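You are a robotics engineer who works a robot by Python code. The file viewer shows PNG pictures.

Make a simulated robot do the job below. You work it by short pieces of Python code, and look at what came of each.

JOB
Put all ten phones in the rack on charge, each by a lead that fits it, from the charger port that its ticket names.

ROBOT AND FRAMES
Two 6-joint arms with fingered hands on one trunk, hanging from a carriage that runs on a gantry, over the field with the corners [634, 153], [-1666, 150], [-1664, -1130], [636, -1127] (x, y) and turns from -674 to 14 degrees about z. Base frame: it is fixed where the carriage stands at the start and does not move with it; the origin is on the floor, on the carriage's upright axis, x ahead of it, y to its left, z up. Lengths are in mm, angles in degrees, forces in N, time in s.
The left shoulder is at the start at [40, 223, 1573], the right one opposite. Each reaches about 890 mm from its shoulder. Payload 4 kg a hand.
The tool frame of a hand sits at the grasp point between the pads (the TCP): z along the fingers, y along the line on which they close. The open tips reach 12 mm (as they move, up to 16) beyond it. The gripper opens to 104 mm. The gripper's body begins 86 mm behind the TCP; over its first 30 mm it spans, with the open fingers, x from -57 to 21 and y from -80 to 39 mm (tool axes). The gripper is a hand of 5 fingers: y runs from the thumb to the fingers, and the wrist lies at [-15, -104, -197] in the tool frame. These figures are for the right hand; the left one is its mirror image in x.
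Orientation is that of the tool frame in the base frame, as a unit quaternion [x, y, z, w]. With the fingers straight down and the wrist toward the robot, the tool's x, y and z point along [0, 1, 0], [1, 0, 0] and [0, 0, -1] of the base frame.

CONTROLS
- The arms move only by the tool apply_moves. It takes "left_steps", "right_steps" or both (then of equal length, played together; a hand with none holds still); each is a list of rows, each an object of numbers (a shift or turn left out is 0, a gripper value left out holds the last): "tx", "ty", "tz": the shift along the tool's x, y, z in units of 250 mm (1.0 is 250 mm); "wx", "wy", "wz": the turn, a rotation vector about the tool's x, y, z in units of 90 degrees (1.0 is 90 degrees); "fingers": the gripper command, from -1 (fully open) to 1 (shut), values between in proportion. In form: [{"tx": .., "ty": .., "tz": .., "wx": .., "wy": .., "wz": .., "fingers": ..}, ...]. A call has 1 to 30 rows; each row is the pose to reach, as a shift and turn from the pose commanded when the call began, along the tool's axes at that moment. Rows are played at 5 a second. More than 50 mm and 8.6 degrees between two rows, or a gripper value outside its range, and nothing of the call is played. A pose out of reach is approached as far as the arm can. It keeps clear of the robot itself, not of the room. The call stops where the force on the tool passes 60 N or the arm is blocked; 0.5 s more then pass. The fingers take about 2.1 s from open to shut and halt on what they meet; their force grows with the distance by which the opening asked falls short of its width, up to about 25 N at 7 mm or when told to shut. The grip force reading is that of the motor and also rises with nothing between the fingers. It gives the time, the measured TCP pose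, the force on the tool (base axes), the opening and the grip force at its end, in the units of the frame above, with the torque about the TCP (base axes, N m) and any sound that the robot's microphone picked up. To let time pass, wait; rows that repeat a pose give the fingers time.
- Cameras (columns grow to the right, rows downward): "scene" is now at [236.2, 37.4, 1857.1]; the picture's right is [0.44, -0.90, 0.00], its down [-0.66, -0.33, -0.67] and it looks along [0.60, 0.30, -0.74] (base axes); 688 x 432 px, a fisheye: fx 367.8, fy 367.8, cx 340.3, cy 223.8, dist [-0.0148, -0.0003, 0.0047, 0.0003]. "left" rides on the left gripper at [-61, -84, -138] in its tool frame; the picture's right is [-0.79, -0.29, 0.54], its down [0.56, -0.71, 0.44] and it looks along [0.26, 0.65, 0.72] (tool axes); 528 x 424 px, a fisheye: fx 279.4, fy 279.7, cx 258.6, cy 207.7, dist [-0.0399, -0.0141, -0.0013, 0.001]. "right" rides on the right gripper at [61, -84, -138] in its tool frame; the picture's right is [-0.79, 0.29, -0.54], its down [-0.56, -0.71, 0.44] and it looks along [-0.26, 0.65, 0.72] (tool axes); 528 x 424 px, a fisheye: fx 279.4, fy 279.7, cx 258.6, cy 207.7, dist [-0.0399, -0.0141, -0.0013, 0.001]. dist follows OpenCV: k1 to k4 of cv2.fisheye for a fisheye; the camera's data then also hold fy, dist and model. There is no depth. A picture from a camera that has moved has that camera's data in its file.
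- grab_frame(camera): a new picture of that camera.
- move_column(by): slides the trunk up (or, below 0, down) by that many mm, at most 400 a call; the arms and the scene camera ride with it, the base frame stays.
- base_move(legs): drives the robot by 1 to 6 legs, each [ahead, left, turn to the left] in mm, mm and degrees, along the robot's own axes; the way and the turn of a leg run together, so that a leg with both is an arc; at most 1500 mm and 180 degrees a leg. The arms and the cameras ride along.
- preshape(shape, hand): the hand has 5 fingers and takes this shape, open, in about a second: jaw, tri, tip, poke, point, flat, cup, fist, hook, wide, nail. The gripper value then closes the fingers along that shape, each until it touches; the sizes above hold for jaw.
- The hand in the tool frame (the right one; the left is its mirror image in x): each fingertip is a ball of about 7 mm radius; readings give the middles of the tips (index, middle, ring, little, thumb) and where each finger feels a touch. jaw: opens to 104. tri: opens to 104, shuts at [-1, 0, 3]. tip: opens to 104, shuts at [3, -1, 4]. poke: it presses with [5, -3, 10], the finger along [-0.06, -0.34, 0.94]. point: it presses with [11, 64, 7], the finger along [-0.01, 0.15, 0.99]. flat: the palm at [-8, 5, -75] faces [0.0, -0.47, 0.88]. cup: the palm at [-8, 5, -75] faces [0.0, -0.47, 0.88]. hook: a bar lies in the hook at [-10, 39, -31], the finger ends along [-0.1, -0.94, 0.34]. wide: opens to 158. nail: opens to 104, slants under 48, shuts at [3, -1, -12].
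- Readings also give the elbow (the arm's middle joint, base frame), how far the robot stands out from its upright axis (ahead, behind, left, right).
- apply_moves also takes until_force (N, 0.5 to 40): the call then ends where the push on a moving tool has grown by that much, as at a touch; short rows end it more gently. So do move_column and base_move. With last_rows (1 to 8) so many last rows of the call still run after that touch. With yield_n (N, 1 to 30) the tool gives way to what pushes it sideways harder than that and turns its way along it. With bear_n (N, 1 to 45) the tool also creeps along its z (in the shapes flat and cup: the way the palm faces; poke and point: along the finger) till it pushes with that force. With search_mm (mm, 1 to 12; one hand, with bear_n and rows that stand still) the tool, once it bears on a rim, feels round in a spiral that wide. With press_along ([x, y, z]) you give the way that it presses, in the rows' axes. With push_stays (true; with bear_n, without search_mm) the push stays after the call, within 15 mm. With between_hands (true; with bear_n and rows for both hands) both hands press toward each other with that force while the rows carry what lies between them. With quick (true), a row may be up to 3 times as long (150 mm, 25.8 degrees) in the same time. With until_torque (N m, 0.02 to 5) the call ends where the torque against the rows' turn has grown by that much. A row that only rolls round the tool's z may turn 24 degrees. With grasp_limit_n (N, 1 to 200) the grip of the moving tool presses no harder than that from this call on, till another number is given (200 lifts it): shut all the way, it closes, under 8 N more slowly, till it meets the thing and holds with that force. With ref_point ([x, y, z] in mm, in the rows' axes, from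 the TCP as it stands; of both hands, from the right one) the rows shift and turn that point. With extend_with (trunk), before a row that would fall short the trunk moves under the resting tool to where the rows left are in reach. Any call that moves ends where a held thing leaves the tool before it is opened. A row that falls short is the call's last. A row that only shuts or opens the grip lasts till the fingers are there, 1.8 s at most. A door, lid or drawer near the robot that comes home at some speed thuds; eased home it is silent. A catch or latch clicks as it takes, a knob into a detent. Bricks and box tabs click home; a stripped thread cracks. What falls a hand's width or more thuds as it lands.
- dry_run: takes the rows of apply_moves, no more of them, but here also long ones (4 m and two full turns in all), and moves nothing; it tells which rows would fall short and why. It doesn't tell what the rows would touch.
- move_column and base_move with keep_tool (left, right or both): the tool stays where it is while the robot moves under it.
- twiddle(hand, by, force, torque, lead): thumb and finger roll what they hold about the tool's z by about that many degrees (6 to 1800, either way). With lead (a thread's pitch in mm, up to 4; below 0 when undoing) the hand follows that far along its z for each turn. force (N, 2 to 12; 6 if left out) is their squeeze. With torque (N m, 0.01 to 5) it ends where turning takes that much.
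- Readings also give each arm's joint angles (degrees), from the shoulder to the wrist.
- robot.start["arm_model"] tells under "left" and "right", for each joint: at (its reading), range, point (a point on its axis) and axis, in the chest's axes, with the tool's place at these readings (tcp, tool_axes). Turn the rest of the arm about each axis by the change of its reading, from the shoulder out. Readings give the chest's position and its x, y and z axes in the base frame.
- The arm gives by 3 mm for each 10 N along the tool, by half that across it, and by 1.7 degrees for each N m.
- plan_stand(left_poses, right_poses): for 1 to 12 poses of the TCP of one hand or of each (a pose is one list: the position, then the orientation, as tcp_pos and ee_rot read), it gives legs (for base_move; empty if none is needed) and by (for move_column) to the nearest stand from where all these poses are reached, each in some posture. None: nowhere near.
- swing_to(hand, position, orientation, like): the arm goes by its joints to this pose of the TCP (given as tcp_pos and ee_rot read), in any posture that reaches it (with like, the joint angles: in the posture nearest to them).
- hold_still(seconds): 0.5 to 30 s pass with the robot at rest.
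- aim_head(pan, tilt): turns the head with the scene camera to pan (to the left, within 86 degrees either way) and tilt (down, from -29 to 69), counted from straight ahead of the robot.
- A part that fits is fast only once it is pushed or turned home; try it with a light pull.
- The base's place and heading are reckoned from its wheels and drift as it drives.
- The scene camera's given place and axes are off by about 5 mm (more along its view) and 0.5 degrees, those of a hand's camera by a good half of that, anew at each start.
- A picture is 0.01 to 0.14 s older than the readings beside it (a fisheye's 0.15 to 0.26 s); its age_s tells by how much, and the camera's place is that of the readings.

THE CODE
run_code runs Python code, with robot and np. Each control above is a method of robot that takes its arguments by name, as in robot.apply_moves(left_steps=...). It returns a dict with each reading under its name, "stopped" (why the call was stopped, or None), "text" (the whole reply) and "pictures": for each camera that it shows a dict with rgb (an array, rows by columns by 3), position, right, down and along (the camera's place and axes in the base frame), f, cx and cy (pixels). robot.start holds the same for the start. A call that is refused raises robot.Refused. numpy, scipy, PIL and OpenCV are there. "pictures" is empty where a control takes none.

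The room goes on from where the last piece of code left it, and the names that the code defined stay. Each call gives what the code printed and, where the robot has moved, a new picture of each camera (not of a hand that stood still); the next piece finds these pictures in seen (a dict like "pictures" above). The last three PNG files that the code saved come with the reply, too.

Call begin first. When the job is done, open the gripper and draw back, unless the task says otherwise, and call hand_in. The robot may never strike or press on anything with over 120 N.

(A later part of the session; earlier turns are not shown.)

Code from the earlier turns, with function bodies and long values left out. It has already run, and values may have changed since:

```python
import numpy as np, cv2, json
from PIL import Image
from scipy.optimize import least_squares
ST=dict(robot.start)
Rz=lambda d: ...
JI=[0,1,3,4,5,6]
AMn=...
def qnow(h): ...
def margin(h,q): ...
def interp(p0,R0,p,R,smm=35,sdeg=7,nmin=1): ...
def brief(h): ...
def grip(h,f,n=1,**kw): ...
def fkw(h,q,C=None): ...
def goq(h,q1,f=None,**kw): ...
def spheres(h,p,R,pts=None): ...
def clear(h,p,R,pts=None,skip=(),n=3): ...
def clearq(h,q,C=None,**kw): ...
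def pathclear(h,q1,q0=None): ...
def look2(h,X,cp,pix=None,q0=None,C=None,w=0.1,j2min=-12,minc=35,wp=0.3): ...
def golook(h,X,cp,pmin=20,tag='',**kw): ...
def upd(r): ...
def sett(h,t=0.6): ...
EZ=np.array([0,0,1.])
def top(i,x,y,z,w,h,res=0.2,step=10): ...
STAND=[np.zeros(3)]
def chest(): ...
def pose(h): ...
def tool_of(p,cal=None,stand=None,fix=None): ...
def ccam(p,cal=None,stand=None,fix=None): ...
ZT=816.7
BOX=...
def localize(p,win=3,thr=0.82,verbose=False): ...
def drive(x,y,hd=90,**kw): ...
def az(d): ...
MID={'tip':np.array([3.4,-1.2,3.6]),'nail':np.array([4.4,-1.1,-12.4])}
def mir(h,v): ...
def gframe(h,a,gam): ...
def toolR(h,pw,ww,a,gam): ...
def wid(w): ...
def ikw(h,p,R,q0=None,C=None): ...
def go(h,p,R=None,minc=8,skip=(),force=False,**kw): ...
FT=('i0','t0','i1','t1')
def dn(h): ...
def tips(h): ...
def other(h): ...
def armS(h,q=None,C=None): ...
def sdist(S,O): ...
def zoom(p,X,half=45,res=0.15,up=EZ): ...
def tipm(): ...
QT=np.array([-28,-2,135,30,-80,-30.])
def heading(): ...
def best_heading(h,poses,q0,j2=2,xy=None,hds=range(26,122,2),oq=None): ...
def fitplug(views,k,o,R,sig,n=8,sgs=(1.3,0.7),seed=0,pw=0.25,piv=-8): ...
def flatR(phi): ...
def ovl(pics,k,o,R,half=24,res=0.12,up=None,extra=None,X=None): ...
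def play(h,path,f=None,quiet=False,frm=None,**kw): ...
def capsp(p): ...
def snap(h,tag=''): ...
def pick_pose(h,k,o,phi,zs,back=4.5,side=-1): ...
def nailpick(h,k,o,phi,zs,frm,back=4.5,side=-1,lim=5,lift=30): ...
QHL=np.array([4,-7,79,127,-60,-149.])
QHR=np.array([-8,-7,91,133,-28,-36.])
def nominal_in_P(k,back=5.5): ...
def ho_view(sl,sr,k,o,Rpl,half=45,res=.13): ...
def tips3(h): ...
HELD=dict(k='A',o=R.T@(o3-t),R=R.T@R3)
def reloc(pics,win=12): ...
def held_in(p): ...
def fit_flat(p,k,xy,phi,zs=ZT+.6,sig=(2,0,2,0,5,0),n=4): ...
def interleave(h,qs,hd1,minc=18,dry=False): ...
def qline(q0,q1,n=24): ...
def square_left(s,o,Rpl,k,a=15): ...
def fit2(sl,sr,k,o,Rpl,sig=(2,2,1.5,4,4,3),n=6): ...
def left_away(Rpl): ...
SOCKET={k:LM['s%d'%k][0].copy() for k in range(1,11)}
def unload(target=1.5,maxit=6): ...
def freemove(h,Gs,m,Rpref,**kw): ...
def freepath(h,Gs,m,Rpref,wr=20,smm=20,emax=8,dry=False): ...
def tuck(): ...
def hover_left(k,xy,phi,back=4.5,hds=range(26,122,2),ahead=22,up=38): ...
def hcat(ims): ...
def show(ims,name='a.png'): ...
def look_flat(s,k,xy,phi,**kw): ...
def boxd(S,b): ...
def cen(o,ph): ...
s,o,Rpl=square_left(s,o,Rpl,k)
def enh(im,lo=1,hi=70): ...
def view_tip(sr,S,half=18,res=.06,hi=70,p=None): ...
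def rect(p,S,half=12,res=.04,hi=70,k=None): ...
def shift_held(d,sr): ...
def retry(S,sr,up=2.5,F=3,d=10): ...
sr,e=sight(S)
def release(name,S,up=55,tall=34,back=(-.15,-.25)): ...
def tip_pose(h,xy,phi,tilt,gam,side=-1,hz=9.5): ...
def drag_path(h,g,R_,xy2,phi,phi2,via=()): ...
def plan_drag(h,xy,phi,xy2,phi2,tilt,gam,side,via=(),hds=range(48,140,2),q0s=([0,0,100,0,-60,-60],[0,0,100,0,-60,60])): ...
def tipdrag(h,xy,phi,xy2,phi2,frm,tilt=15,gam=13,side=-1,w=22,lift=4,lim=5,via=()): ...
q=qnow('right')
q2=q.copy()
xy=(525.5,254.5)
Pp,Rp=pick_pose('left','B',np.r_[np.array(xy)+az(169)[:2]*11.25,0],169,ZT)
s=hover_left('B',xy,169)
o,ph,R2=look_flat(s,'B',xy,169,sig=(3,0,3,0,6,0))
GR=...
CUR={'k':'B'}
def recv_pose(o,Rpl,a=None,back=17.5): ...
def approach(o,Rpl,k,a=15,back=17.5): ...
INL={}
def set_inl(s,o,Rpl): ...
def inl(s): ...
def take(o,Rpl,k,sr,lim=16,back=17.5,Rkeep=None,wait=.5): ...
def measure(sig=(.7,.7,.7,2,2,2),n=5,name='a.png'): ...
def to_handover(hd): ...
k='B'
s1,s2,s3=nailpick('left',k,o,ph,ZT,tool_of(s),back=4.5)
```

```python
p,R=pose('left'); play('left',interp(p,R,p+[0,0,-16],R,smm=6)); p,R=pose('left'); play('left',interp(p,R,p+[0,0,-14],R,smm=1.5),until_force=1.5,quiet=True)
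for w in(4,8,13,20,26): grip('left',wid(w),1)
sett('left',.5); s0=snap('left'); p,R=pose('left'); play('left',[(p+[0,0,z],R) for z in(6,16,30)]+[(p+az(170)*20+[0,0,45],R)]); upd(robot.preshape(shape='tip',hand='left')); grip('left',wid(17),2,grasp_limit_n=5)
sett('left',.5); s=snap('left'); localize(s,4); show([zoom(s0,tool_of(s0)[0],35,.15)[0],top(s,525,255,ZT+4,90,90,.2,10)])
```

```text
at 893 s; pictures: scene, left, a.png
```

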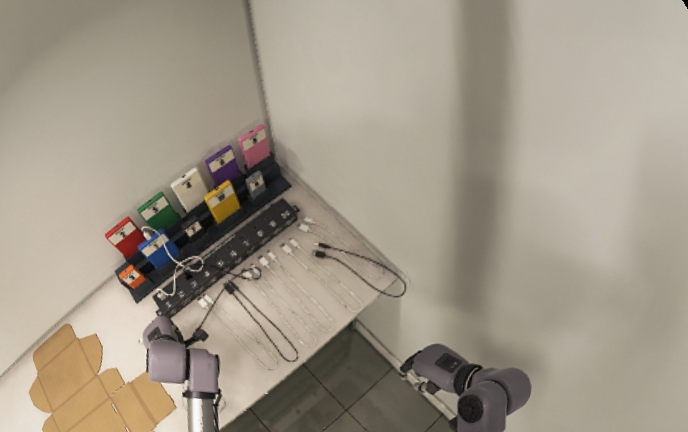

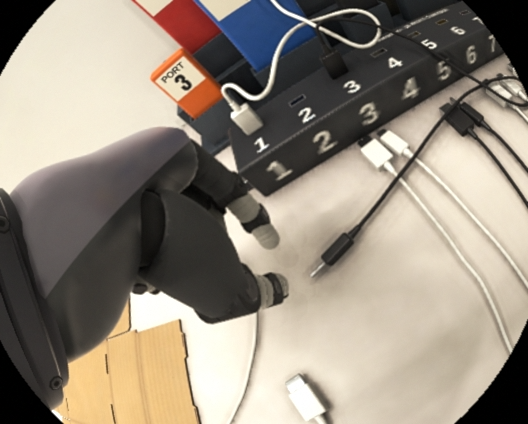

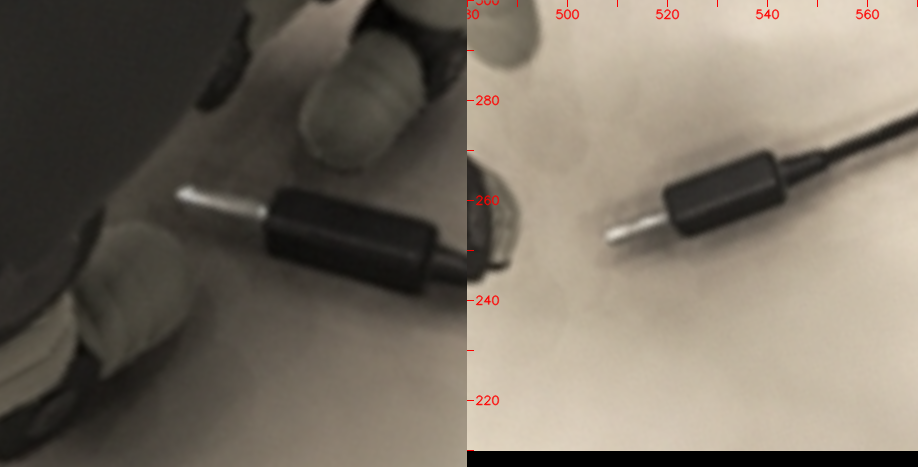

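```python
def tippick(h,k,o,phi,frm,back=6,gam=19,lim=6,lift=30,tilt=0):
    P,R=tip_pose(h,(o-az(phi)*back)[:2],phi,tilt,gam)
    play(h,interp(*frm,P+[0,0,16],R,smm=12)+[(P+[0,0,7],R)]*2,frm=frm)
    p,R_=pose(h); play(h,interp(p,R_,p+[0,0,-12],R_,smm=1.3),until_force=1.8,quiet=True); dz=pose(h)[0]-P; print(' down',dz,ST['stopped'] is not None,tips(h)[1])
    s1=snap(h)
    if dz[2]>4.5: raise Exception('stopped high')
    r=upd(robot.apply_moves(**{h+'_steps':[dict(fingers=1.0)]*6},grasp_limit_n=lim,bear_n=2,press_along=dn(h))); print(' shut',ST[h+'_grip_width'],ST[h+'_grip_force'],tips(h))
    s2=snap(h); p,R_=pose(h); play(h,[(p+[0,0,z],R_) for z in np.arange(4,lift+1,7)]); sett(h,.5); print(' lift',ST[h+'_grip_width'],ST[h+'_grip_force'],tips(h))
    return s1,s2,snap(h)
o,ph,R2=fit_flat(s,'B',(531.5,261),200,sig=(3,0,3,0,6,0))
P,R=tip_pose('left',(o-az(ph)*6)[:2],ph,0,19); print(clear('left',P,R,skip=FT),ikw('left',P,R),ikw('left',P+[0,0,40],R),best_heading('left',[(P,R)],qnow('left'),j2=0,hds=range(48,70,2)))
```

```text
flat B [520.82 257.54 821.2 ] 198.2 [-0.06 -0.03 -1.77] [90.  89.8 76.4 76.4]
[(30, 'chg', 'i2'), (37, 'table', 'm'), (59, 'A1', 'i2')] (array([ -0.61,  -6.34,  86.57, -42.89, -78.04,  80.66]), np.float64(0.01794641927666355)) (array([ -0.38,  -7.13,  93.82, -42.85, -83.54,  75.52]), np.float64(0.004750321366541026)) (np.float64(6.97151904996055), 48, array([ -4.,  -2.,  90., -39., -81.,  83.]))
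at 893 s; pictures: none, as the robot has not moved
```

```python
go('left',P+az(ph)*18+[0,0,35],R); sett('left',.5); s=snap('left'); localize(s,4); o,ph,R2=fit_flat(s,'B',cen(o,ph),ph)
s1,s2,s3=tippick('left','B',o,ph,tool_of(s),back=5.5); show([zoom(x,tool_of(x)[0],35,.15)[0] for x in(s1,s2,s3)])
```

```text
flat B [521.12 257.26 821.2 ] 199.5 [ 0.1  -0.19  1.3 ] [77.7 77.7 75.7 72.6]
 down [-0.9   0.93 -0.52] True None
 shut 3.3 5.6 ([[-5.3, 8.0, 4.2], [1.1, -9.3, 3.2]], [[-5.6, 4.8, 6.3], [-2.6, -5.4, 3.6]])
 lift 3.2 5.6 ([[-5.3, 8.0, 4.2], [1.1, -9.3, 3.2]], [[-3.9, 4.0, 4.1], [-2.0, -6.2, 2.8]])
at 902 s; pictures: scene, left, a.png
```

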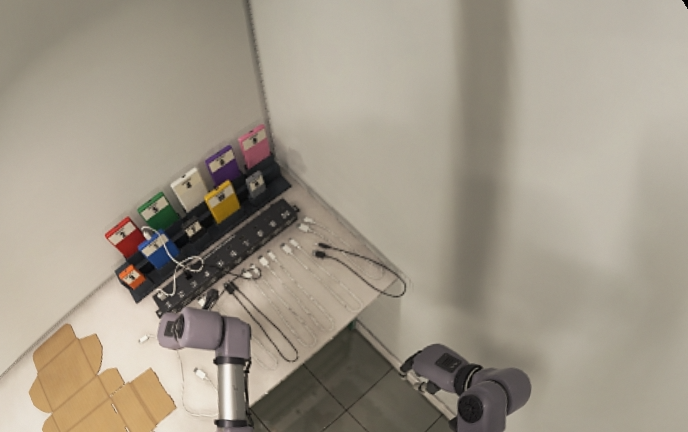

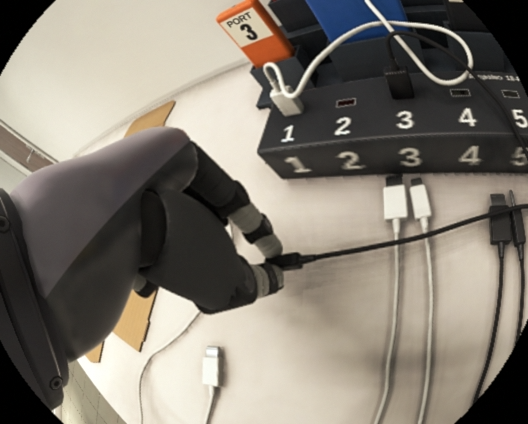

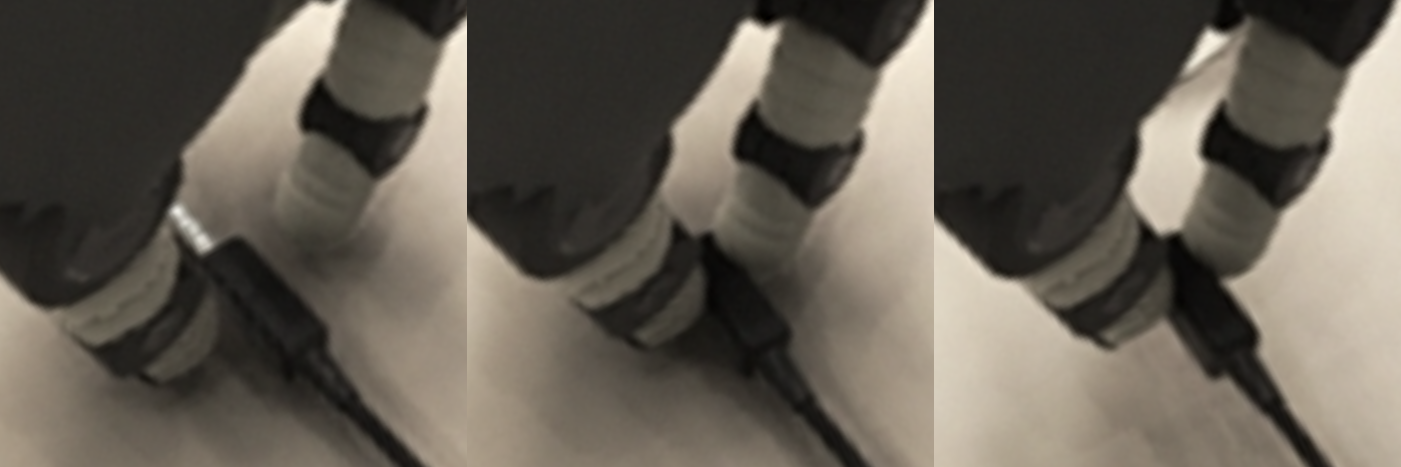

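```python
def fit_in_left(s,k,back=6.0):
    t,R=tool_of(s)
    if s['shape']=='nail':
        on,Rn=nominal_in_P(k,back); on=on+Rn[:,0]*1.5; sig=[1.5,.4,2,2.5,5,1.5]
    else:
        Pp,Rp=tip_pose('left',np.array([0,-back]),90,0,19); on=Rp.T@(np.array([0,0,ZT+6.5])-Pp); Rn=Rp.T@flatR(90); sig=[1,1.5,2,5,5,4]
    o,Rpl,v,sc=fitplug([(ccam(s),capsp(s))],k,t+R@on,R@Rn,sig,n=5,pw=.7); print(' inleft',v,np.array(sc)); set_inl(s,o,Rpl); return o,Rpl
s=to_handover(88); o,Rpl=fit_in_left(s,k); sr=snap('right'); localize(sr,4)
show([ovl([s],k,o,Rpl,30,.1),ovl([sr],k,o,Rpl,30,.1)])
```

```text
plan [[432, 251, 914], [690, 123, 831], [561, 154, 831], [653, 242, 1020], [572, 255, 1020]] (-8, 'table', 'i0') 149
Traceback (most recent call last):
  File "code163", line 8, in <module>
    s=to_handover(88); o,Rpl=fit_in_left(s,k); sr=snap('right'); localize(sr,4)
  File "code159", line 38, in to_handover
    interleave('left',qline(qnow('left'),QHL),hd); sett('left',.5); print(brief('left'),tips('left'))
    ~~~~~~~~~~^^^^^^^^^^^^^^^^^^^^^^^^^^^^^^^^^^^
  File "code81", line 18, in interleave
    if cl[0]<minc or dd<15: raise Exception('interleave refused')
                            ^^^^^^^^^^^^^^^^^^^^^^^^^^^^^^^^^^^^^
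Exception: interleave refused
at 903 s; pictures: scene, left
```

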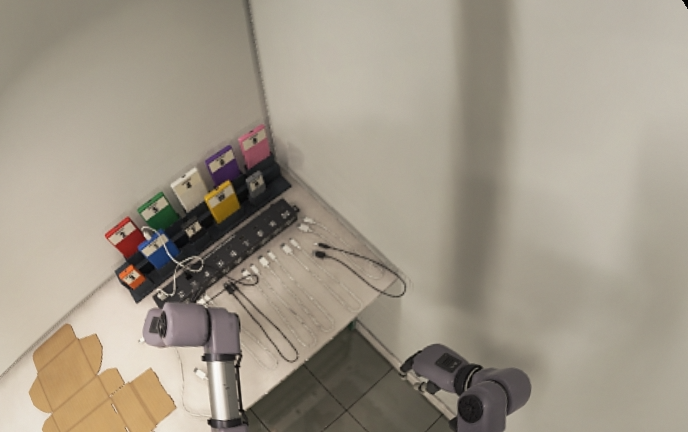

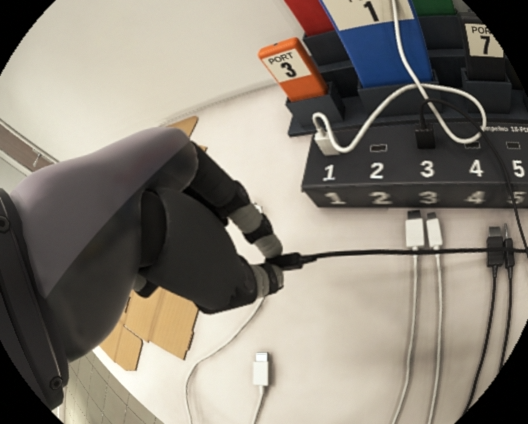

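```python
def tpath(h,q1,hd1,n=24,arch=25,q0=None,h0=None,j2min=-8,wq=.25,minc=30,via=None):
    q0=qnow(h) if q0 is None else q0; h0=heading() if h0 is None else h0; c=chest()[0]
    a=fkw(h,q0,(c,Rz(h0)))[0]; b=fkw(h,q1,(c,Rz(hd1)))[0]; rg=AMn[h]['rg'][JI].copy(); rg[:,0]+=4; rg[:,1]-=4; rg[1,0]=min(j2min,q0[1]-.1,q1[1]-.1); rg[4,1]=-15
    rg[:,0]=np.minimum(rg[:,0],np.minimum(q0,q1)-.1); rg[:,1]=np.maximum(rg[:,1],np.maximum(q0,q1)+.1)
    los=np.array([x[0] for x in BOX.values()]); his=np.array([x[1] for x in BOX.values()]); qs=[q0]; dq=np.zeros(6)
    for t in np.linspace(0,1,n+1)[1:-1]:
        C=(c,Rz(h0+(hd1-h0)*t)); qn=q0+(q1-q0)*t; G=a+(b-a)*t+np.array([0,0,arch] if via is None else via)*np.sin(np.pi*t); mc=minc*min(1,4*t,4*(1-t))
        def res(q):
            p,R,pts=fkw(h,q,C); S=spheres(h,p,R,pts); cc=S[:,None,:3]; o=np.maximum(los[None]-cc,cc-his[None]); d=np.linalg.norm(np.maximum(0,o),axis=2)+np.minimum(o.max(2),0)-S[:,3:4]
            return np.r_[(p-G)*.3,(q-qn)*wq*np.array([1,1,1,2,1,2]),(q-qn-dq)*.25,np.maximum(0,mc-d.min(1))]
        q=least_squares(res,np.clip(qn+dq,rg[:,0]+.05,rg[:,1]-.05),bounds=(rg[:,0],rg[:,1]),max_nfev=15).x; dq=q-qn; qs.append(q)
    return qs+[np.array(q1,float)]
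def transfer(h,qs,hd1,minc=18,dry=False,step=13,mind=15):
    h0=heading(); d=hd1-h0; c=chest()[0]; n=len(qs)-1; N=0 if abs(d)<2.5 else int(np.ceil(abs(d)/step)); plan=[]; i=0
    for j in range(N):
        i2=int(round(n*(j+.5)/N)); plan+=[('a',i,i2),('t',h0+d*(j+1)/N)]; i=i2
    plan.append(('a',i,n)); hd=h0; i=0; cl=(999,); tr_=[]
    for st in plan:
        seq=[(qs[i],t) for t in np.linspace(hd,st[1],4)] if st[0]=='t' else [(qs[j],hd) for j in range(st[1],st[2]+1)]
        for q,t in seq:
            C=(c,Rz(t)); cl=min(cl,clearq(h,q,C)[0],clearq(other(h),qnow(other(h)),C)[0])
        if st[0]=='t': hd=st[1]
        else: i=st[2]
        tr_.append(np.round(fkw(h,qs[i],(c,Rz(hd)))[0]).astype(int).tolist())
    dd=min(sdist(armS(h,q),armS(other(h))).min() for q in qs); print(' plan',tr_,cl,int(dd),'j2',round(min(q[1] for q in qs)))
    if dry: return
    if cl[0]<minc or dd<mind: raise Exception('transfer refused')
    for st in plan:
        if st[0]=='t':
            r=upd(robot.base_move(legs=[[0.,0.,float(st[1]-heading())]])); STAND.append(STAND[-1].copy())
            if r['stopped']: raise Exception(r['stopped'])
        elif st[2]>st[1]:
            ps=[fkw(h,q)[:2] for q in qs[st[1]:st[2]+1]]; p0,R0=pose(h); d0=p0-ps[0][0]; path=[]; m_=len(ps)-1
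            for j,(a,b) in enumerate(zip(ps,ps[1:])): path+=interp(a[0]+d0*(1-j/m_),a[1],b[0]+d0*(1-(j+1)/m_),b[1],35,7.5)
            r=play(h,path)
            if r['stopped']: raise Exception(r['stopped'])
qs=tpath('left',QHL,88); print(np.round(qs[::3])); transfer('left',qs,88,dry=True)
```

```text
[[   0.   -7.  102.  -42.  -90.   71.]
 [   3.   -5.  109.  -22.  -90.   43.]
 [   5.   -2.  113.   -1.  -88.   16.]
 [   6.    1.  115.   20.  -85.  -11.]
 [   8.    4.  113.   42.  -81.  -39.]
 [   9.    7.  108.   64.  -76.  -66.]
 [   9.    6.  100.   85.  -70.  -94.]
 [   7.    2.   90.  106.  -64. -122.]
 [   4.   -7.   79.  127.  -60. -149.]]
 plan [[581, 258, 942], [470, 257, 942], [601, 255, 989], [490, 259, 989], [618, 250, 1014], [508, 257, 1014], [572, 255, 1020]] (47, 'table', 'wrist') 159 j2 -7
at 903 s; pictures: none, as the robot has not moved
```

```python
def to_handover(hd):
    p,R=pose('left')
    if p[2]<ZT+60: go('left',np.r_[p[0],min(p[1],290),ZT+70],R,smm=20)
    transfer('left',tpath('left',QHL,hd),hd); sett('left',.8); print(brief('left'),tips('left'))
    s=snap('left'); reloc([s,snap('right')]); return s
s=to_handover(88); o,Rpl=fit_in_left(s,k); sr=snap('right'); localize(sr,4)
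show([ovl([s],k,o,Rpl,30,.1),ovl([sr],k,o,Rpl,30,.1)])
```

```text
plan [[581, 258, 942], [470, 257, 942], [601, 255, 989], [490, 259, 989], [618, 250, 1014], [508, 257, 1014], [572, 255, 1020]] (47, 'table', 'wrist') 159 j2 -7
left: p=[ 571.46  254.85 1019.2 ] F=[-0.1, 0.1, 0.7] w=5.0 gf=6.1 q=[   4.4   -7.    79.2  126.6  -59.8 -148.7] stop=None ([[-5.3, 8.0, 4.2], [0.0, -9.6, 3.5]], [[-4.3, 4.3, 3.9], [-2.0, -4.3, 3.3]])
stand [-0.18 -0.27  0.15] n [7, 8] rms 0.19
 inleft [ 0.65 -0.46 -0.3  -5.26 -0.45 -1.13] [83.6 83.3 82.3 82.2]
at 917 s; pictures: scene, right, left, a.png
```

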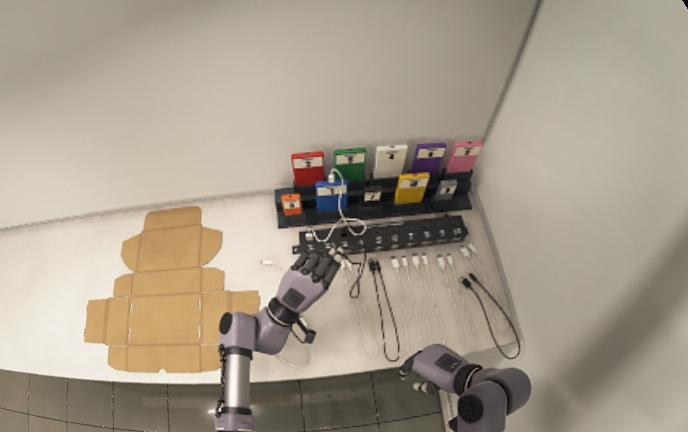

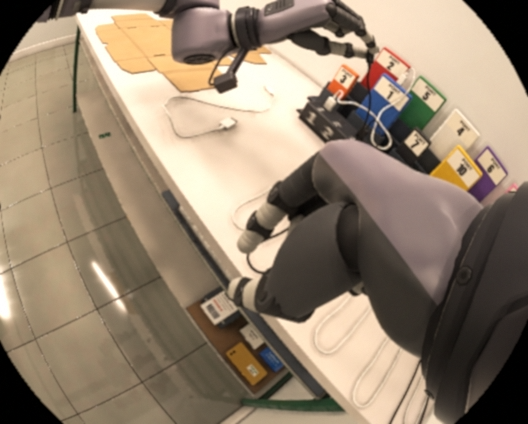

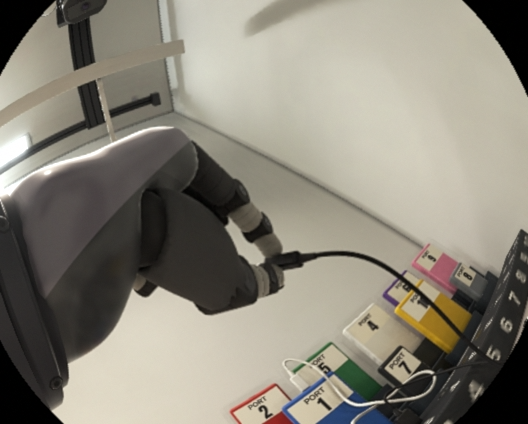

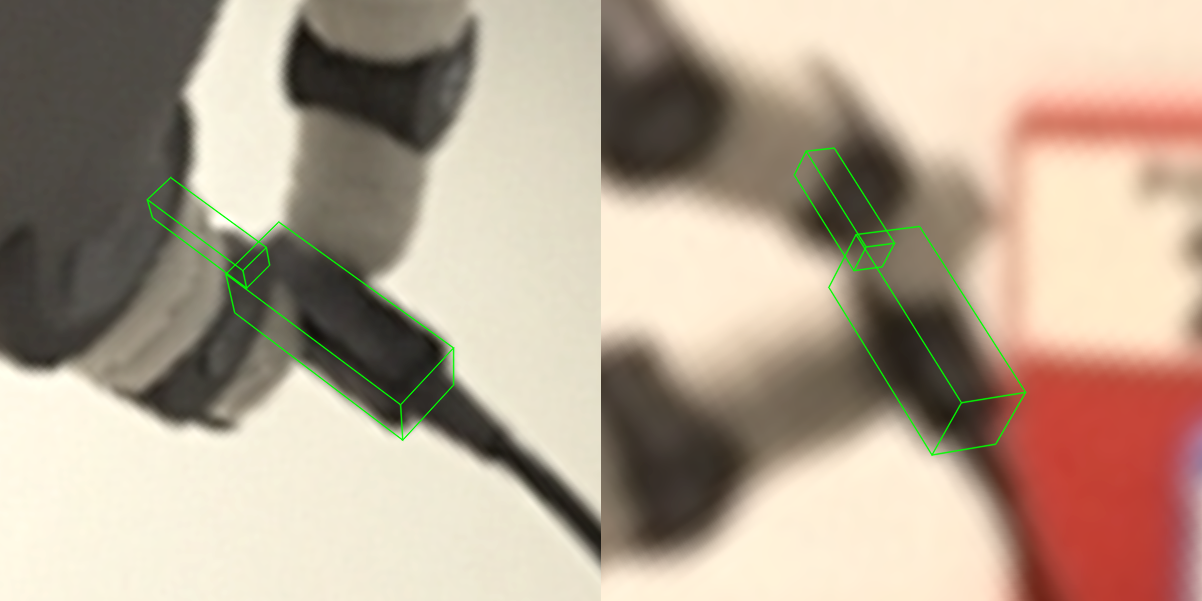

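```python
o,Rpl=fit2(s,sr,k,o,Rpl,(1,1.5,1.5,6,6,4)); s,o,Rpl=square_left(s,o,Rpl,k); set_inl(s,o,Rpl); print(o,Rpl)
sl,sr=approach(o,Rpl,k); o,Rpl=inl(sl); o2,R2=fit2(sl,sr,k,o,Rpl,(1.5,1.5,1.5,5,5,4))
Image.fromarray(ho_view(sl,sr,k,o2,R2,36,.12)).save('b.png'); print(Rpl.T@(o2-o))
```

```text
fit2 [ 0.24  0.59 -0.06 -0.05  0.22 -0.22] [113.  113.  113.  112.2]
 square [   4.   -7.   79.  127.  -64. -147.   -6.   -5.   91.  127.  -29.  -14.] [  6.23 -14.66   7.78]
[ 579.41  246.7  1028.11] [[-0.5  -0.58 -0.64]
 [ 0.44 -0.81  0.39]
 [-0.74 -0.09  0.66]]
 approach [ -7.  -5.  91. 127. -29. -14.] 0.0 (32, 'table', 'wrist') 46 6
 fix [ 0.    0.42  0.32  0.03 -0.04  0.02] [-0.9  -0.05  1.84 -0.05  0.06 -0.1 ]
 off [ 1.01 -1.94 -1.52] None ([[-5.3, 8.0, 4.2], [0.0, -9.6, 3.5]], [[-3.4, 3.8, 3.9], [-1.5, -5.8, 3.3]])
 fit2 [-0.08 -0.    0.6   5.33 -1.7  -3.97] [106.4 106.4 106.3 106.3]
[-0.34 -0.74  0.56]
at 928 s; pictures: scene, right, left, b.png
```

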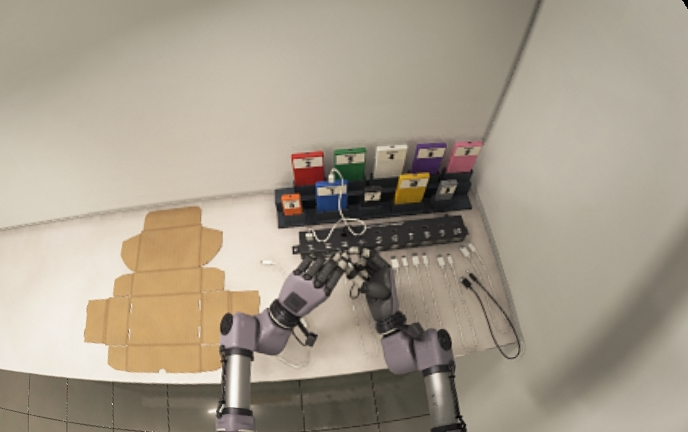

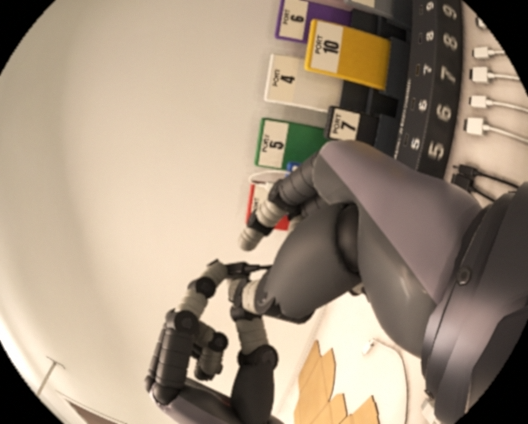

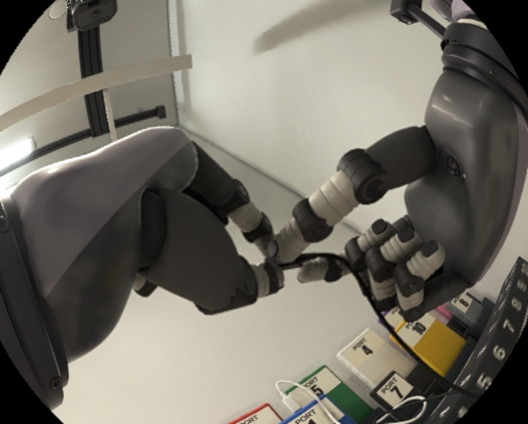

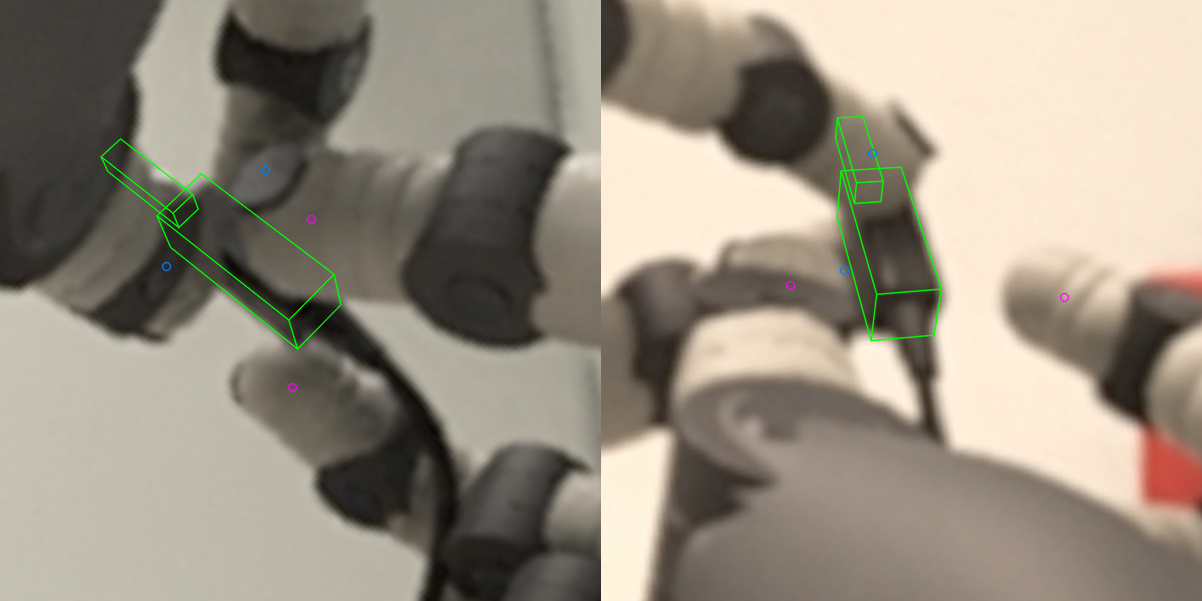

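```python
sl,sr=take(o2,R2,k,sr,lim=18); sett('right',4); print(tips3('right')); sl,sr=measure(name='b.png')
```

```text
closed 0.0 7.9 ([[6.0, 7.6, 6.0], [-9.5, -2.9, -57.5], [-2.4, -9.3, 4.5]], [[4.9, 4.1, 5.2], None, [-0.4, -4.2, 3.3]])
 held 0.0 17.9 ([[3.9, -13.9, -4.3], [-10.3, -1.2, -59.8], [-4.8, 8.5, -2.7]], None)
 fit2 [ 1.42 -1.03 -7.22 -1.63 -1.88 -0.52] [ 0.8  0.3 -1.6 -2.5]
 HELD [ 4.32 -1.04 14.02] [ 0.27 -0.12  0.96] [-0.9   0.32  0.29] tip [ 7.89 -2.68 26.93]
([[3.9, -13.9, -4.3], [-10.3, -1.2, -59.8], [-4.8, 8.5, -2.7]], None)
 fit2 [ 0.23 -0.04 -1.33 -0.19 -0.5  -0.04] [7.2 7.2 7.1 6.2]
 HELD [ 3.82 -0.82 12.79] [ 0.27 -0.13  0.95] [-0.9   0.32  0.3 ] tip [ 7.49 -2.54 25.67]
at 942 s; pictures: scene, right, left, a.png, b.png
```

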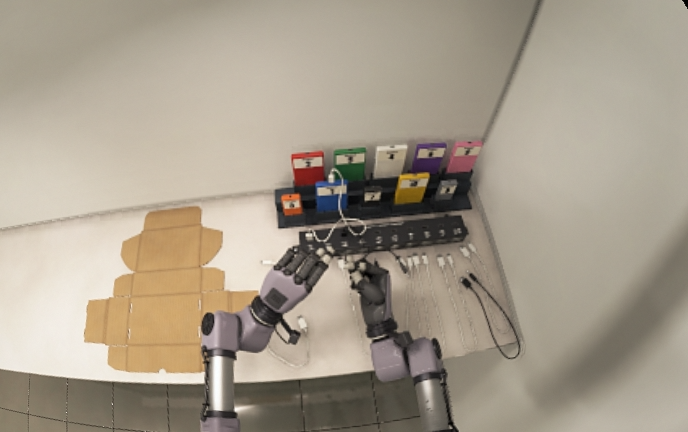

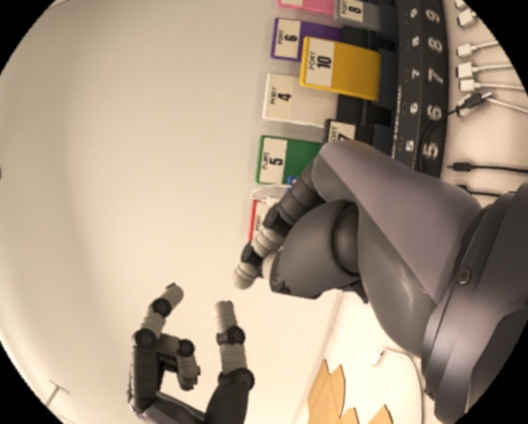

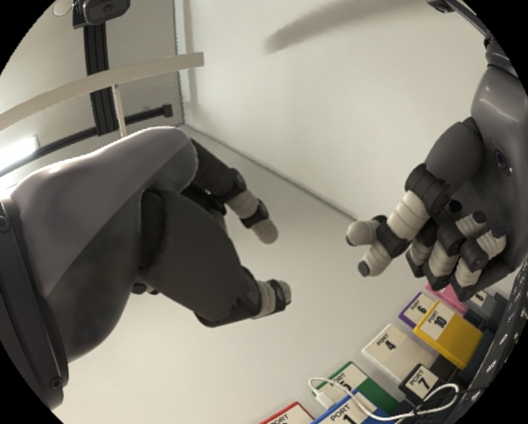

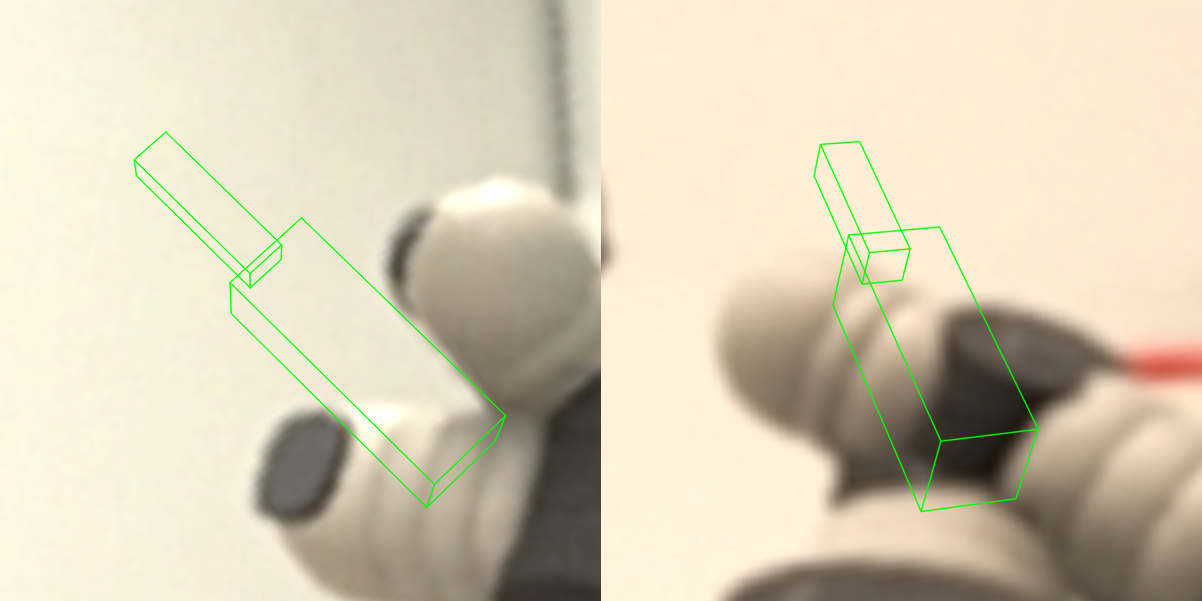

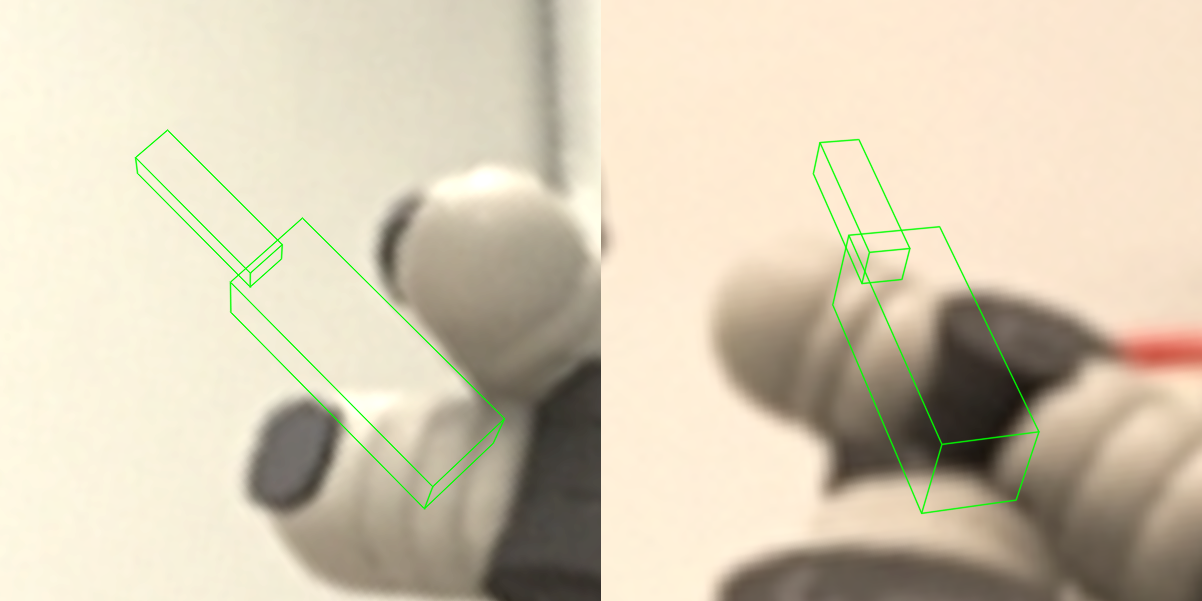

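```python
grip('right',wid(22),3,grasp_limit_n=6); left_away(R2)
q=look2('right',[680,300,825],[640,200,1110],pix=(170,270),q0=[0,12,117,4,-87,38]); qs=tpath('right',q,heading()); transfer('right',qs,heading()); sett('right',.6); s=snap('right'); localize(s,4)
show([top(s,690,250,ZT+4,300,300,.3,20)])
```

```text
look right q [ 20. -12.  93.   4. -82.  -9.] tcp [682. 287. 957.] cam [ 664.  205. 1108.] pix [214. 294.] [(94, 'chg', 'i0')]
 plan [[682, 287, 957]] (42, 'table', 'wrist') 203 j2 -12
at 953 s; pictures: scene, right, left, a.png
```

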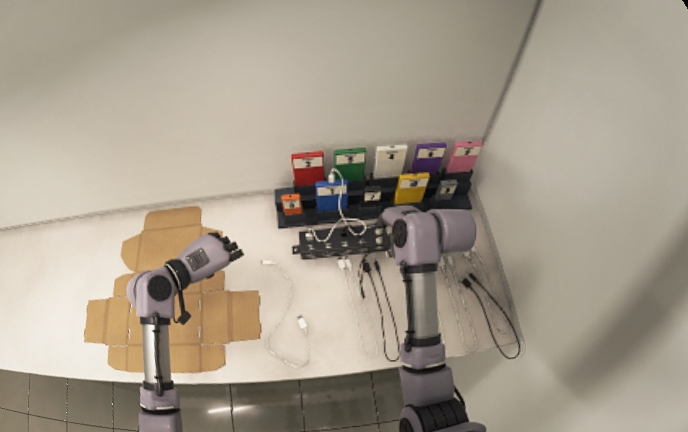

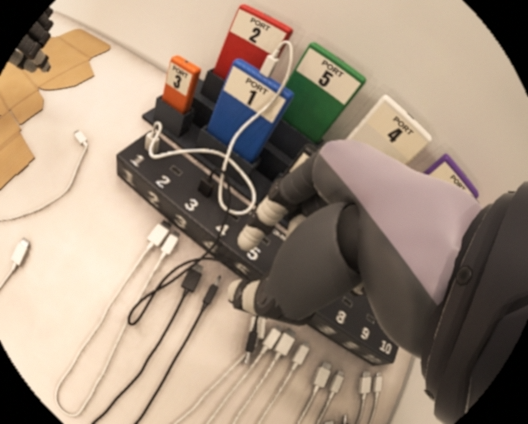

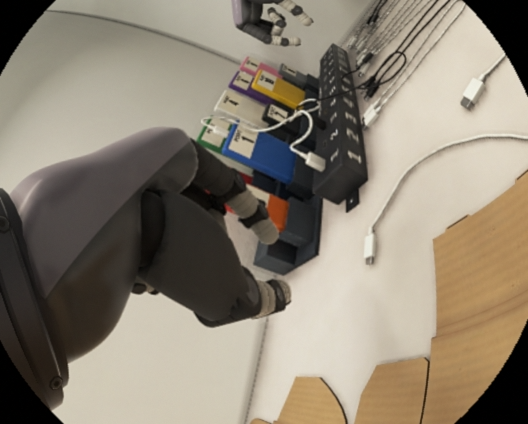

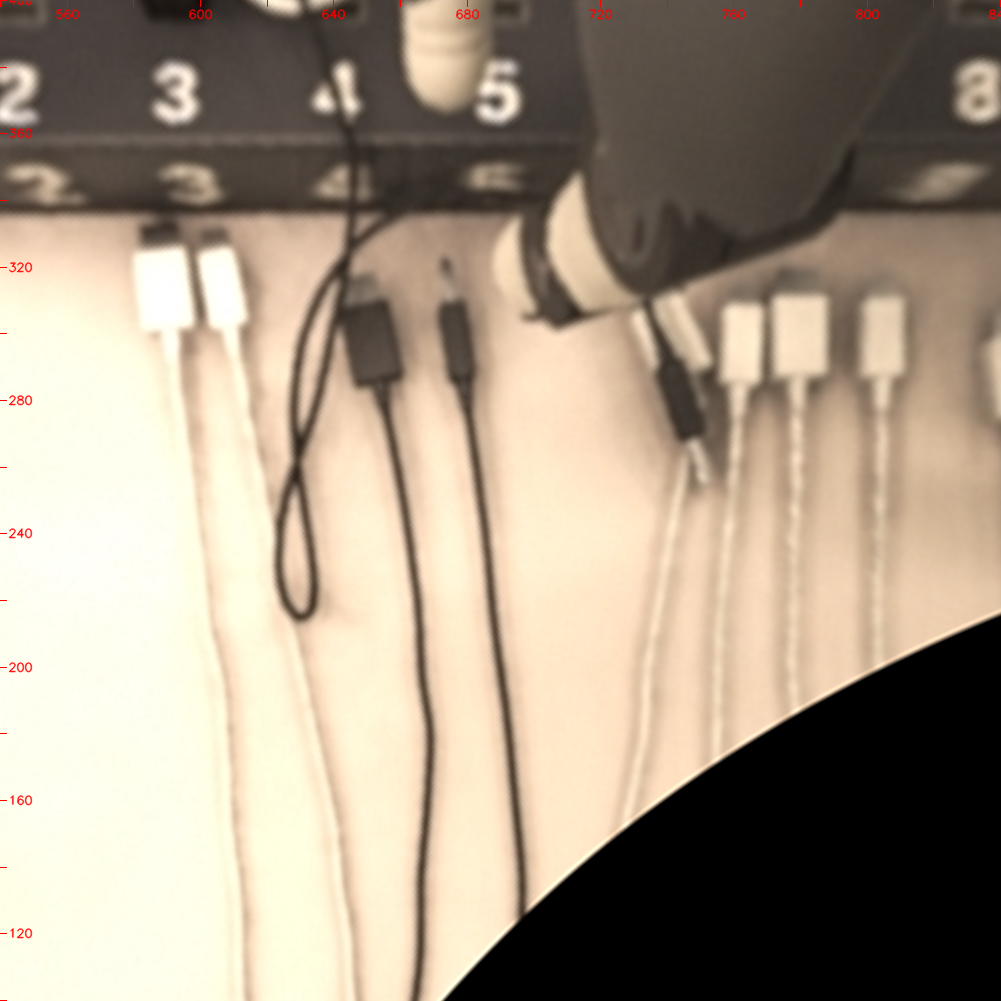

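```python
def cross_pose(h,S,a,fa,hz=11.):
    "plug vertical, fingers pointing along the azimuth fa"
    R=toolR(h,-EZ,az(fa+(90 if a>0 else -90)*(1 if h=='right' else -1)),a,0)
    return S+[0,0,hz]-R@mir(h,MID['tri']),R
for a in(90,-90,-70,70):
    P,R=cross_pose('right',SOCKET[3],a,90); print(a,R[:,2].round(2),R[:,0].round(2))
rs=np.random.RandomState(0)
for key in(3,7,8):
  for a in(-90,-70,70,90):
    out=[]
    for fa in(45,70,90,110,135):
        P,R=cross_pose('right',SOCKET[key],a,fa); B2={k_:v for k_,v in BOX.items()}; cl=[c for c in clear('right',P,R,n=4,skip=FT) if c[1]!='ph%d'%key][0]; best=None
        for hd in range(60,140,12):
            C=(chest()[0],Rz(hd))
            for q0 in([10,5,90,120,-40,-30],[10,5,90,-60,-40,-30],[10,5,90,-100,-40,120],[10,5,90,60,-40,140],[10,5,90,120,-50,-130]):
                q,e=ikw('right',P,R,q0,C)
                if e<1 and q[1]>-8 and margin('right',q)>10 and abs(q[4])>18 and q[2]>25:
                    c2=clearq('right',q,C,skip=FT+['i1','t1','m'] if isinstance(FT,list) else tuple(FT)+('i1','t1','m'))[0]; sc=abs(q[1]-5)+max(0,30-c2[0])
                    if best is None or sc<best[0]: best=(int(sc),hd,np.round(q).astype(int).tolist(),c2)
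        out.append((fa,cl,best))
    print(key,a); [print('   ',x) for x in out]
```

```text
90 [ 0.  1. -0.] [-0. -0. -1.]
-90 [ 0.  1. -0.] [0. 0. 1.]
-70 [ 0.    0.94 -0.34] [0.   0.34 0.94]
70 [ 0.    0.94 -0.34] [-0.   -0.34 -0.94]
3 -90
    (45, (26, 'rack', 'l'), None)
    (70, (22, 'A1', 'l'), None)
    (90, (0, 'A1', 'lk'), (32, 132, [26, 2, 29, -95, -79, -144], (0, 'A1', 'lk')))
    (110, (-6, 'A1', 'lk'), (38, 132, [11, 8, 51, -101, -58, -146], (-6, 'A1', 'lk')))
    (135, (-11, 'ph1', 'i2'), (46, 120, [12, 11, 52, -136, -29, -119], (-11, 'ph1', 'i2')))
3 -70
    (45, (46, 'rack', 'l'), None)
    (70, (27, 'A1', 'l'), (5, 132, [37, 3, 47, 109, 97, -4], (27, 'A1', 'l')))
    (90, (17, 'A1', 'l'), (13, 132, [18, 5, 76, 112, 81, -20], (17, 'A1', 'l')))
    (110, (9, 'ph1', 'i2'), (27, 120, [15, -1, 80, 114, 53, -32], (9, 'ph1', 'i2')))
    (135, (-6, 'ph1', 'i2'), (40, 108, [17, 1, 73, 147, 20, -67], (-6, 'ph1', 'i2')))
3 70
    (45, (58, 'backrow', 'l'), (0, 132, [13, 4, 67, -74, -46, 12], (36, 'ph3', 'i2')))
    (70, (53, 'ph1', 't2'), (7, 132, [2, 12, 79, -57, -22, -4], (35, 'ph3', 'i2')))
    (90, (32, 'ph1', 't2'), (0, 120, [9, 6, 87, 28, -24, -101], (32, 'ph1', 't2')))
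    (110, (9, 'ph1', 't2'), (20, 108, [24, 5, 72, 66, -47, -143], (10, 'ph1', 't2')))
    (135, (-13, 'ph1', 't2'), (64, 120, [26, 26, 61, 96, -67, -161], (-13, 'ph1', 't2')))
3 90
    (45, (45, 'A1', 't2'), (2, 132, [15, 6, 51, -105, -51, 32], (28, 'ph3', 'mt')))
    (70, (30, 'chg', 'cam'), (2, 120, [12, 7, 59, -145, -20, 64], (30, 'chg', 'cam')))
    (90, (14, 'chg', 'cam'), (17, 120, [10, 4, 63, -24, 19, -63], (14, 'chg', 'cam')))
    (110, (-1, 'A3', 'cam'), (32, 108, [28, 4, 32, -58, 50, -40], (-1, 'A3', 'cam')))
    (135, (-13, 'ph1', 't2'), (63, 120, [33, 26, 36, 117, -74, 162], (-13, 'ph1', 't2')))
7 -90
    (45, (-13, 'ph1', 't2'), None)
    (70, (8, 'A3', 'palm'), (31, 132, [16, 14, 41, -76, -87, -148], (8, 'A3', 'palm')))
    (90, (24, 'rack', 'l'), (12, 108, [24, 1, 32, -111, -61, -140], (21, 'ph7', 'r')))
    (110, (13, 'ph10', 'i2'), (21, 96, [25, 0, 34, -141, -38, -123], (13, 'ph10', 'i2')))
    (135, (-11, 'ph10', 'i2'), (46, 96, [24, -1, 42, -4, 24, 93], (-11, 'ph10', 'i2')))
7 -70
    (45, (-13, 'ph1', 't2'), None)
    (70, (6, 'ph1', 't2'), (28, 120, [21, 9, 72, 115, 87, -16], (6, 'ph1', 't2')))
    (90, (28, 'ph1', 't2'), (5, 108, [17, 2, 77, 113, 59, -28], (28, 'ph1', 't2')))
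    (110, (8, 'ph10', 'i2'), (27, 96, [18, -1, 74, 127, 31, -47], (8, 'ph10', 'i2')))
    (135, (-7, 'ph10', 'i2'), (73, 120, [-7, 41, 89, 154, 24, -30], (-7, 'ph10', 'i2')))
7 70
    (45, (-11, 'ph1', 'i2'), (44, 108, [14, 2, 65, -74, -23, 3], (-11, 'ph1', 'i2')))
    (70, (13, 'ph1', 'i2'), (18, 108, [9, 8, 84, 13, -18, -83], (14, 'ph1', 'i2')))
    (90, (30, 'ph1', 'm'), (2, 96, [22, 7, 74, 64, -41, -138], (31, 'ph10', 't2')))
    (110, (9, 'ph10', 't2'), (30, 96, [33, 14, 55, 84, -62, -160], (9, 'ph10', 't2')))
    (135, (-13, 'ph10', 't2'), (86, 132, [6, 48, 26, -43, 85, -21], (-13, 'ph10', 't2')))
7 90
    (45, (-11, 'ph1', 'i2'), (42, 108, [16, 6, 52, -127, -31, 47], (-11, 'ph1', 'i2')))
    (70, (13, 'ph1', 'i2'), (26, 96, [20, -4, 50, -27, 21, -69], (13, 'ph1', 'i2')))
    (90, (13, 'chg', 'cam'), (17, 96, [25, 5, 37, -51, 44, -42], (13, 'chg', 'cam')))
    (110, (3, 'chg', 'cam'), (43, 108, [25, 21, 28, -50, 67, -37], (3, 'chg', 'cam')))
    (135, (-13, 'ph10', 't2'), None)
8 -90
    (45, (-13, 'ph10', 't2'), None)
    (70, (10, 'ph10', 't2'), (37, 120, [13, 22, 38, -78, -70, -143], (10, 'ph10', 't2')))
    (90, (24, 'rack', 'l'), (25, 108, [15, 20, 40, -102, -47, -134], (20, 'ph8', 'r')))
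    (110, (17, 'rack', 'l'), (23, 96, [21, 12, 55, 62, 21, 42], (14, 'ph8', 'r')))
    (135, (-20, 'side', 'wrist'), (72, 108, [15, 27, 36, 3, 36, 114], (-20, 'side', 'wrist')))
8 -70
    (45, (-13, 'ph10', 't2'), None)
    (70, (5, 'ph10', 't2'), (24, 96, [33, 5, 54, 110, 62, -17], (6, 'ph10', 't2')))
    (90, (28, 'ph10', 't2'), (8, 84, [33, 0, 54, 113, 35, -30], (27, 'ph8', 'r')))
    (110, (41, 'rack', 'l'), (27, 96, [18, 24, 68, 153, 21, -51], (21, 'ph8', 'r')))
    (135, (-15, 'side', 'wrist'), (51, 84, [38, 12, 43, 77, -22, 5], (-15, 'side', 'wrist')))
8 70
    (45, (-11, 'ph10', 'i2'), (77, 120, [-13, 42, 72, -63, -24, 40], (-11, 'ph10', 'i2')))
    (70, (13, 'ph10', 'i2'), (20, 84, [33, 9, 57, 67, -33, -142], (13, 'ph10', 'i2')))
    (90, (-55, 'side', 'wrist'), (109, 96, [29, 30, 54, 99, -51, -159], (-55, 'side', 'wrist')))
    (110, (-70, 'side', 'wrist'), None)
    (135, (-70, 'side', 'wrist'), None)
8 90
    (45, (-11, 'ph10', 'i2'), (50, 84, [36, -5, 31, 12, 23, -105], (-11, 'ph10', 'i2')))
    (70, (12, 'ph10', 'i2'), (25, 84, [38, 13, 33, 125, -38, 150], (12, 'ph10', 'i2')))
    (90, (-55, 'side', 'wrist'), (122, 108, [16, 42, 41, 149, -55, 154], (-55, 'side', 'wrist')))
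    (110, (-70, 'side', 'wrist'), None)
    (135, (-70, 'side', 'wrist'), None)
at 953 s; pictures: none, as the robot has not moved
```

```python
X=np.array([742,285,825.])
sa=golook('right',X,[690,215,1040],pix=(185,270),j2min=-9); localize(sa,4)
sb=golook('right',X,[790,205,1040],pix=(185,270),j2min=-9); localize(sb,4)
za=zoom(sa,X,45,.14); zb=zoom(sb,X,45,.14); show([za[0],zb[0]]); show([top(sa,745,285,ZT+8,100,100,.16,10),top(sb,745,285,ZT+8,100,100,.16,10)],'b.png')
```

```text
look right q [ 18.  -9.  83. -10. -71.  -6.] tcp [758. 290. 899.] cam [ 691.  215. 1040.] pix [188. 271.] [(41, 'chg', 'i0')]
  id 225 (41, 'chg', 'i0')
look right q [ 15.   9.  85.  30. -66.   2.] tcp [793. 283. 886.] cam [ 790.  205. 1040.] pix [184. 269.] [(40, 'chg', 'i0')]
  id 226 (34, 'chg', 'i0')
at 957 s; pictures: scene, right, a.png, b.png
```

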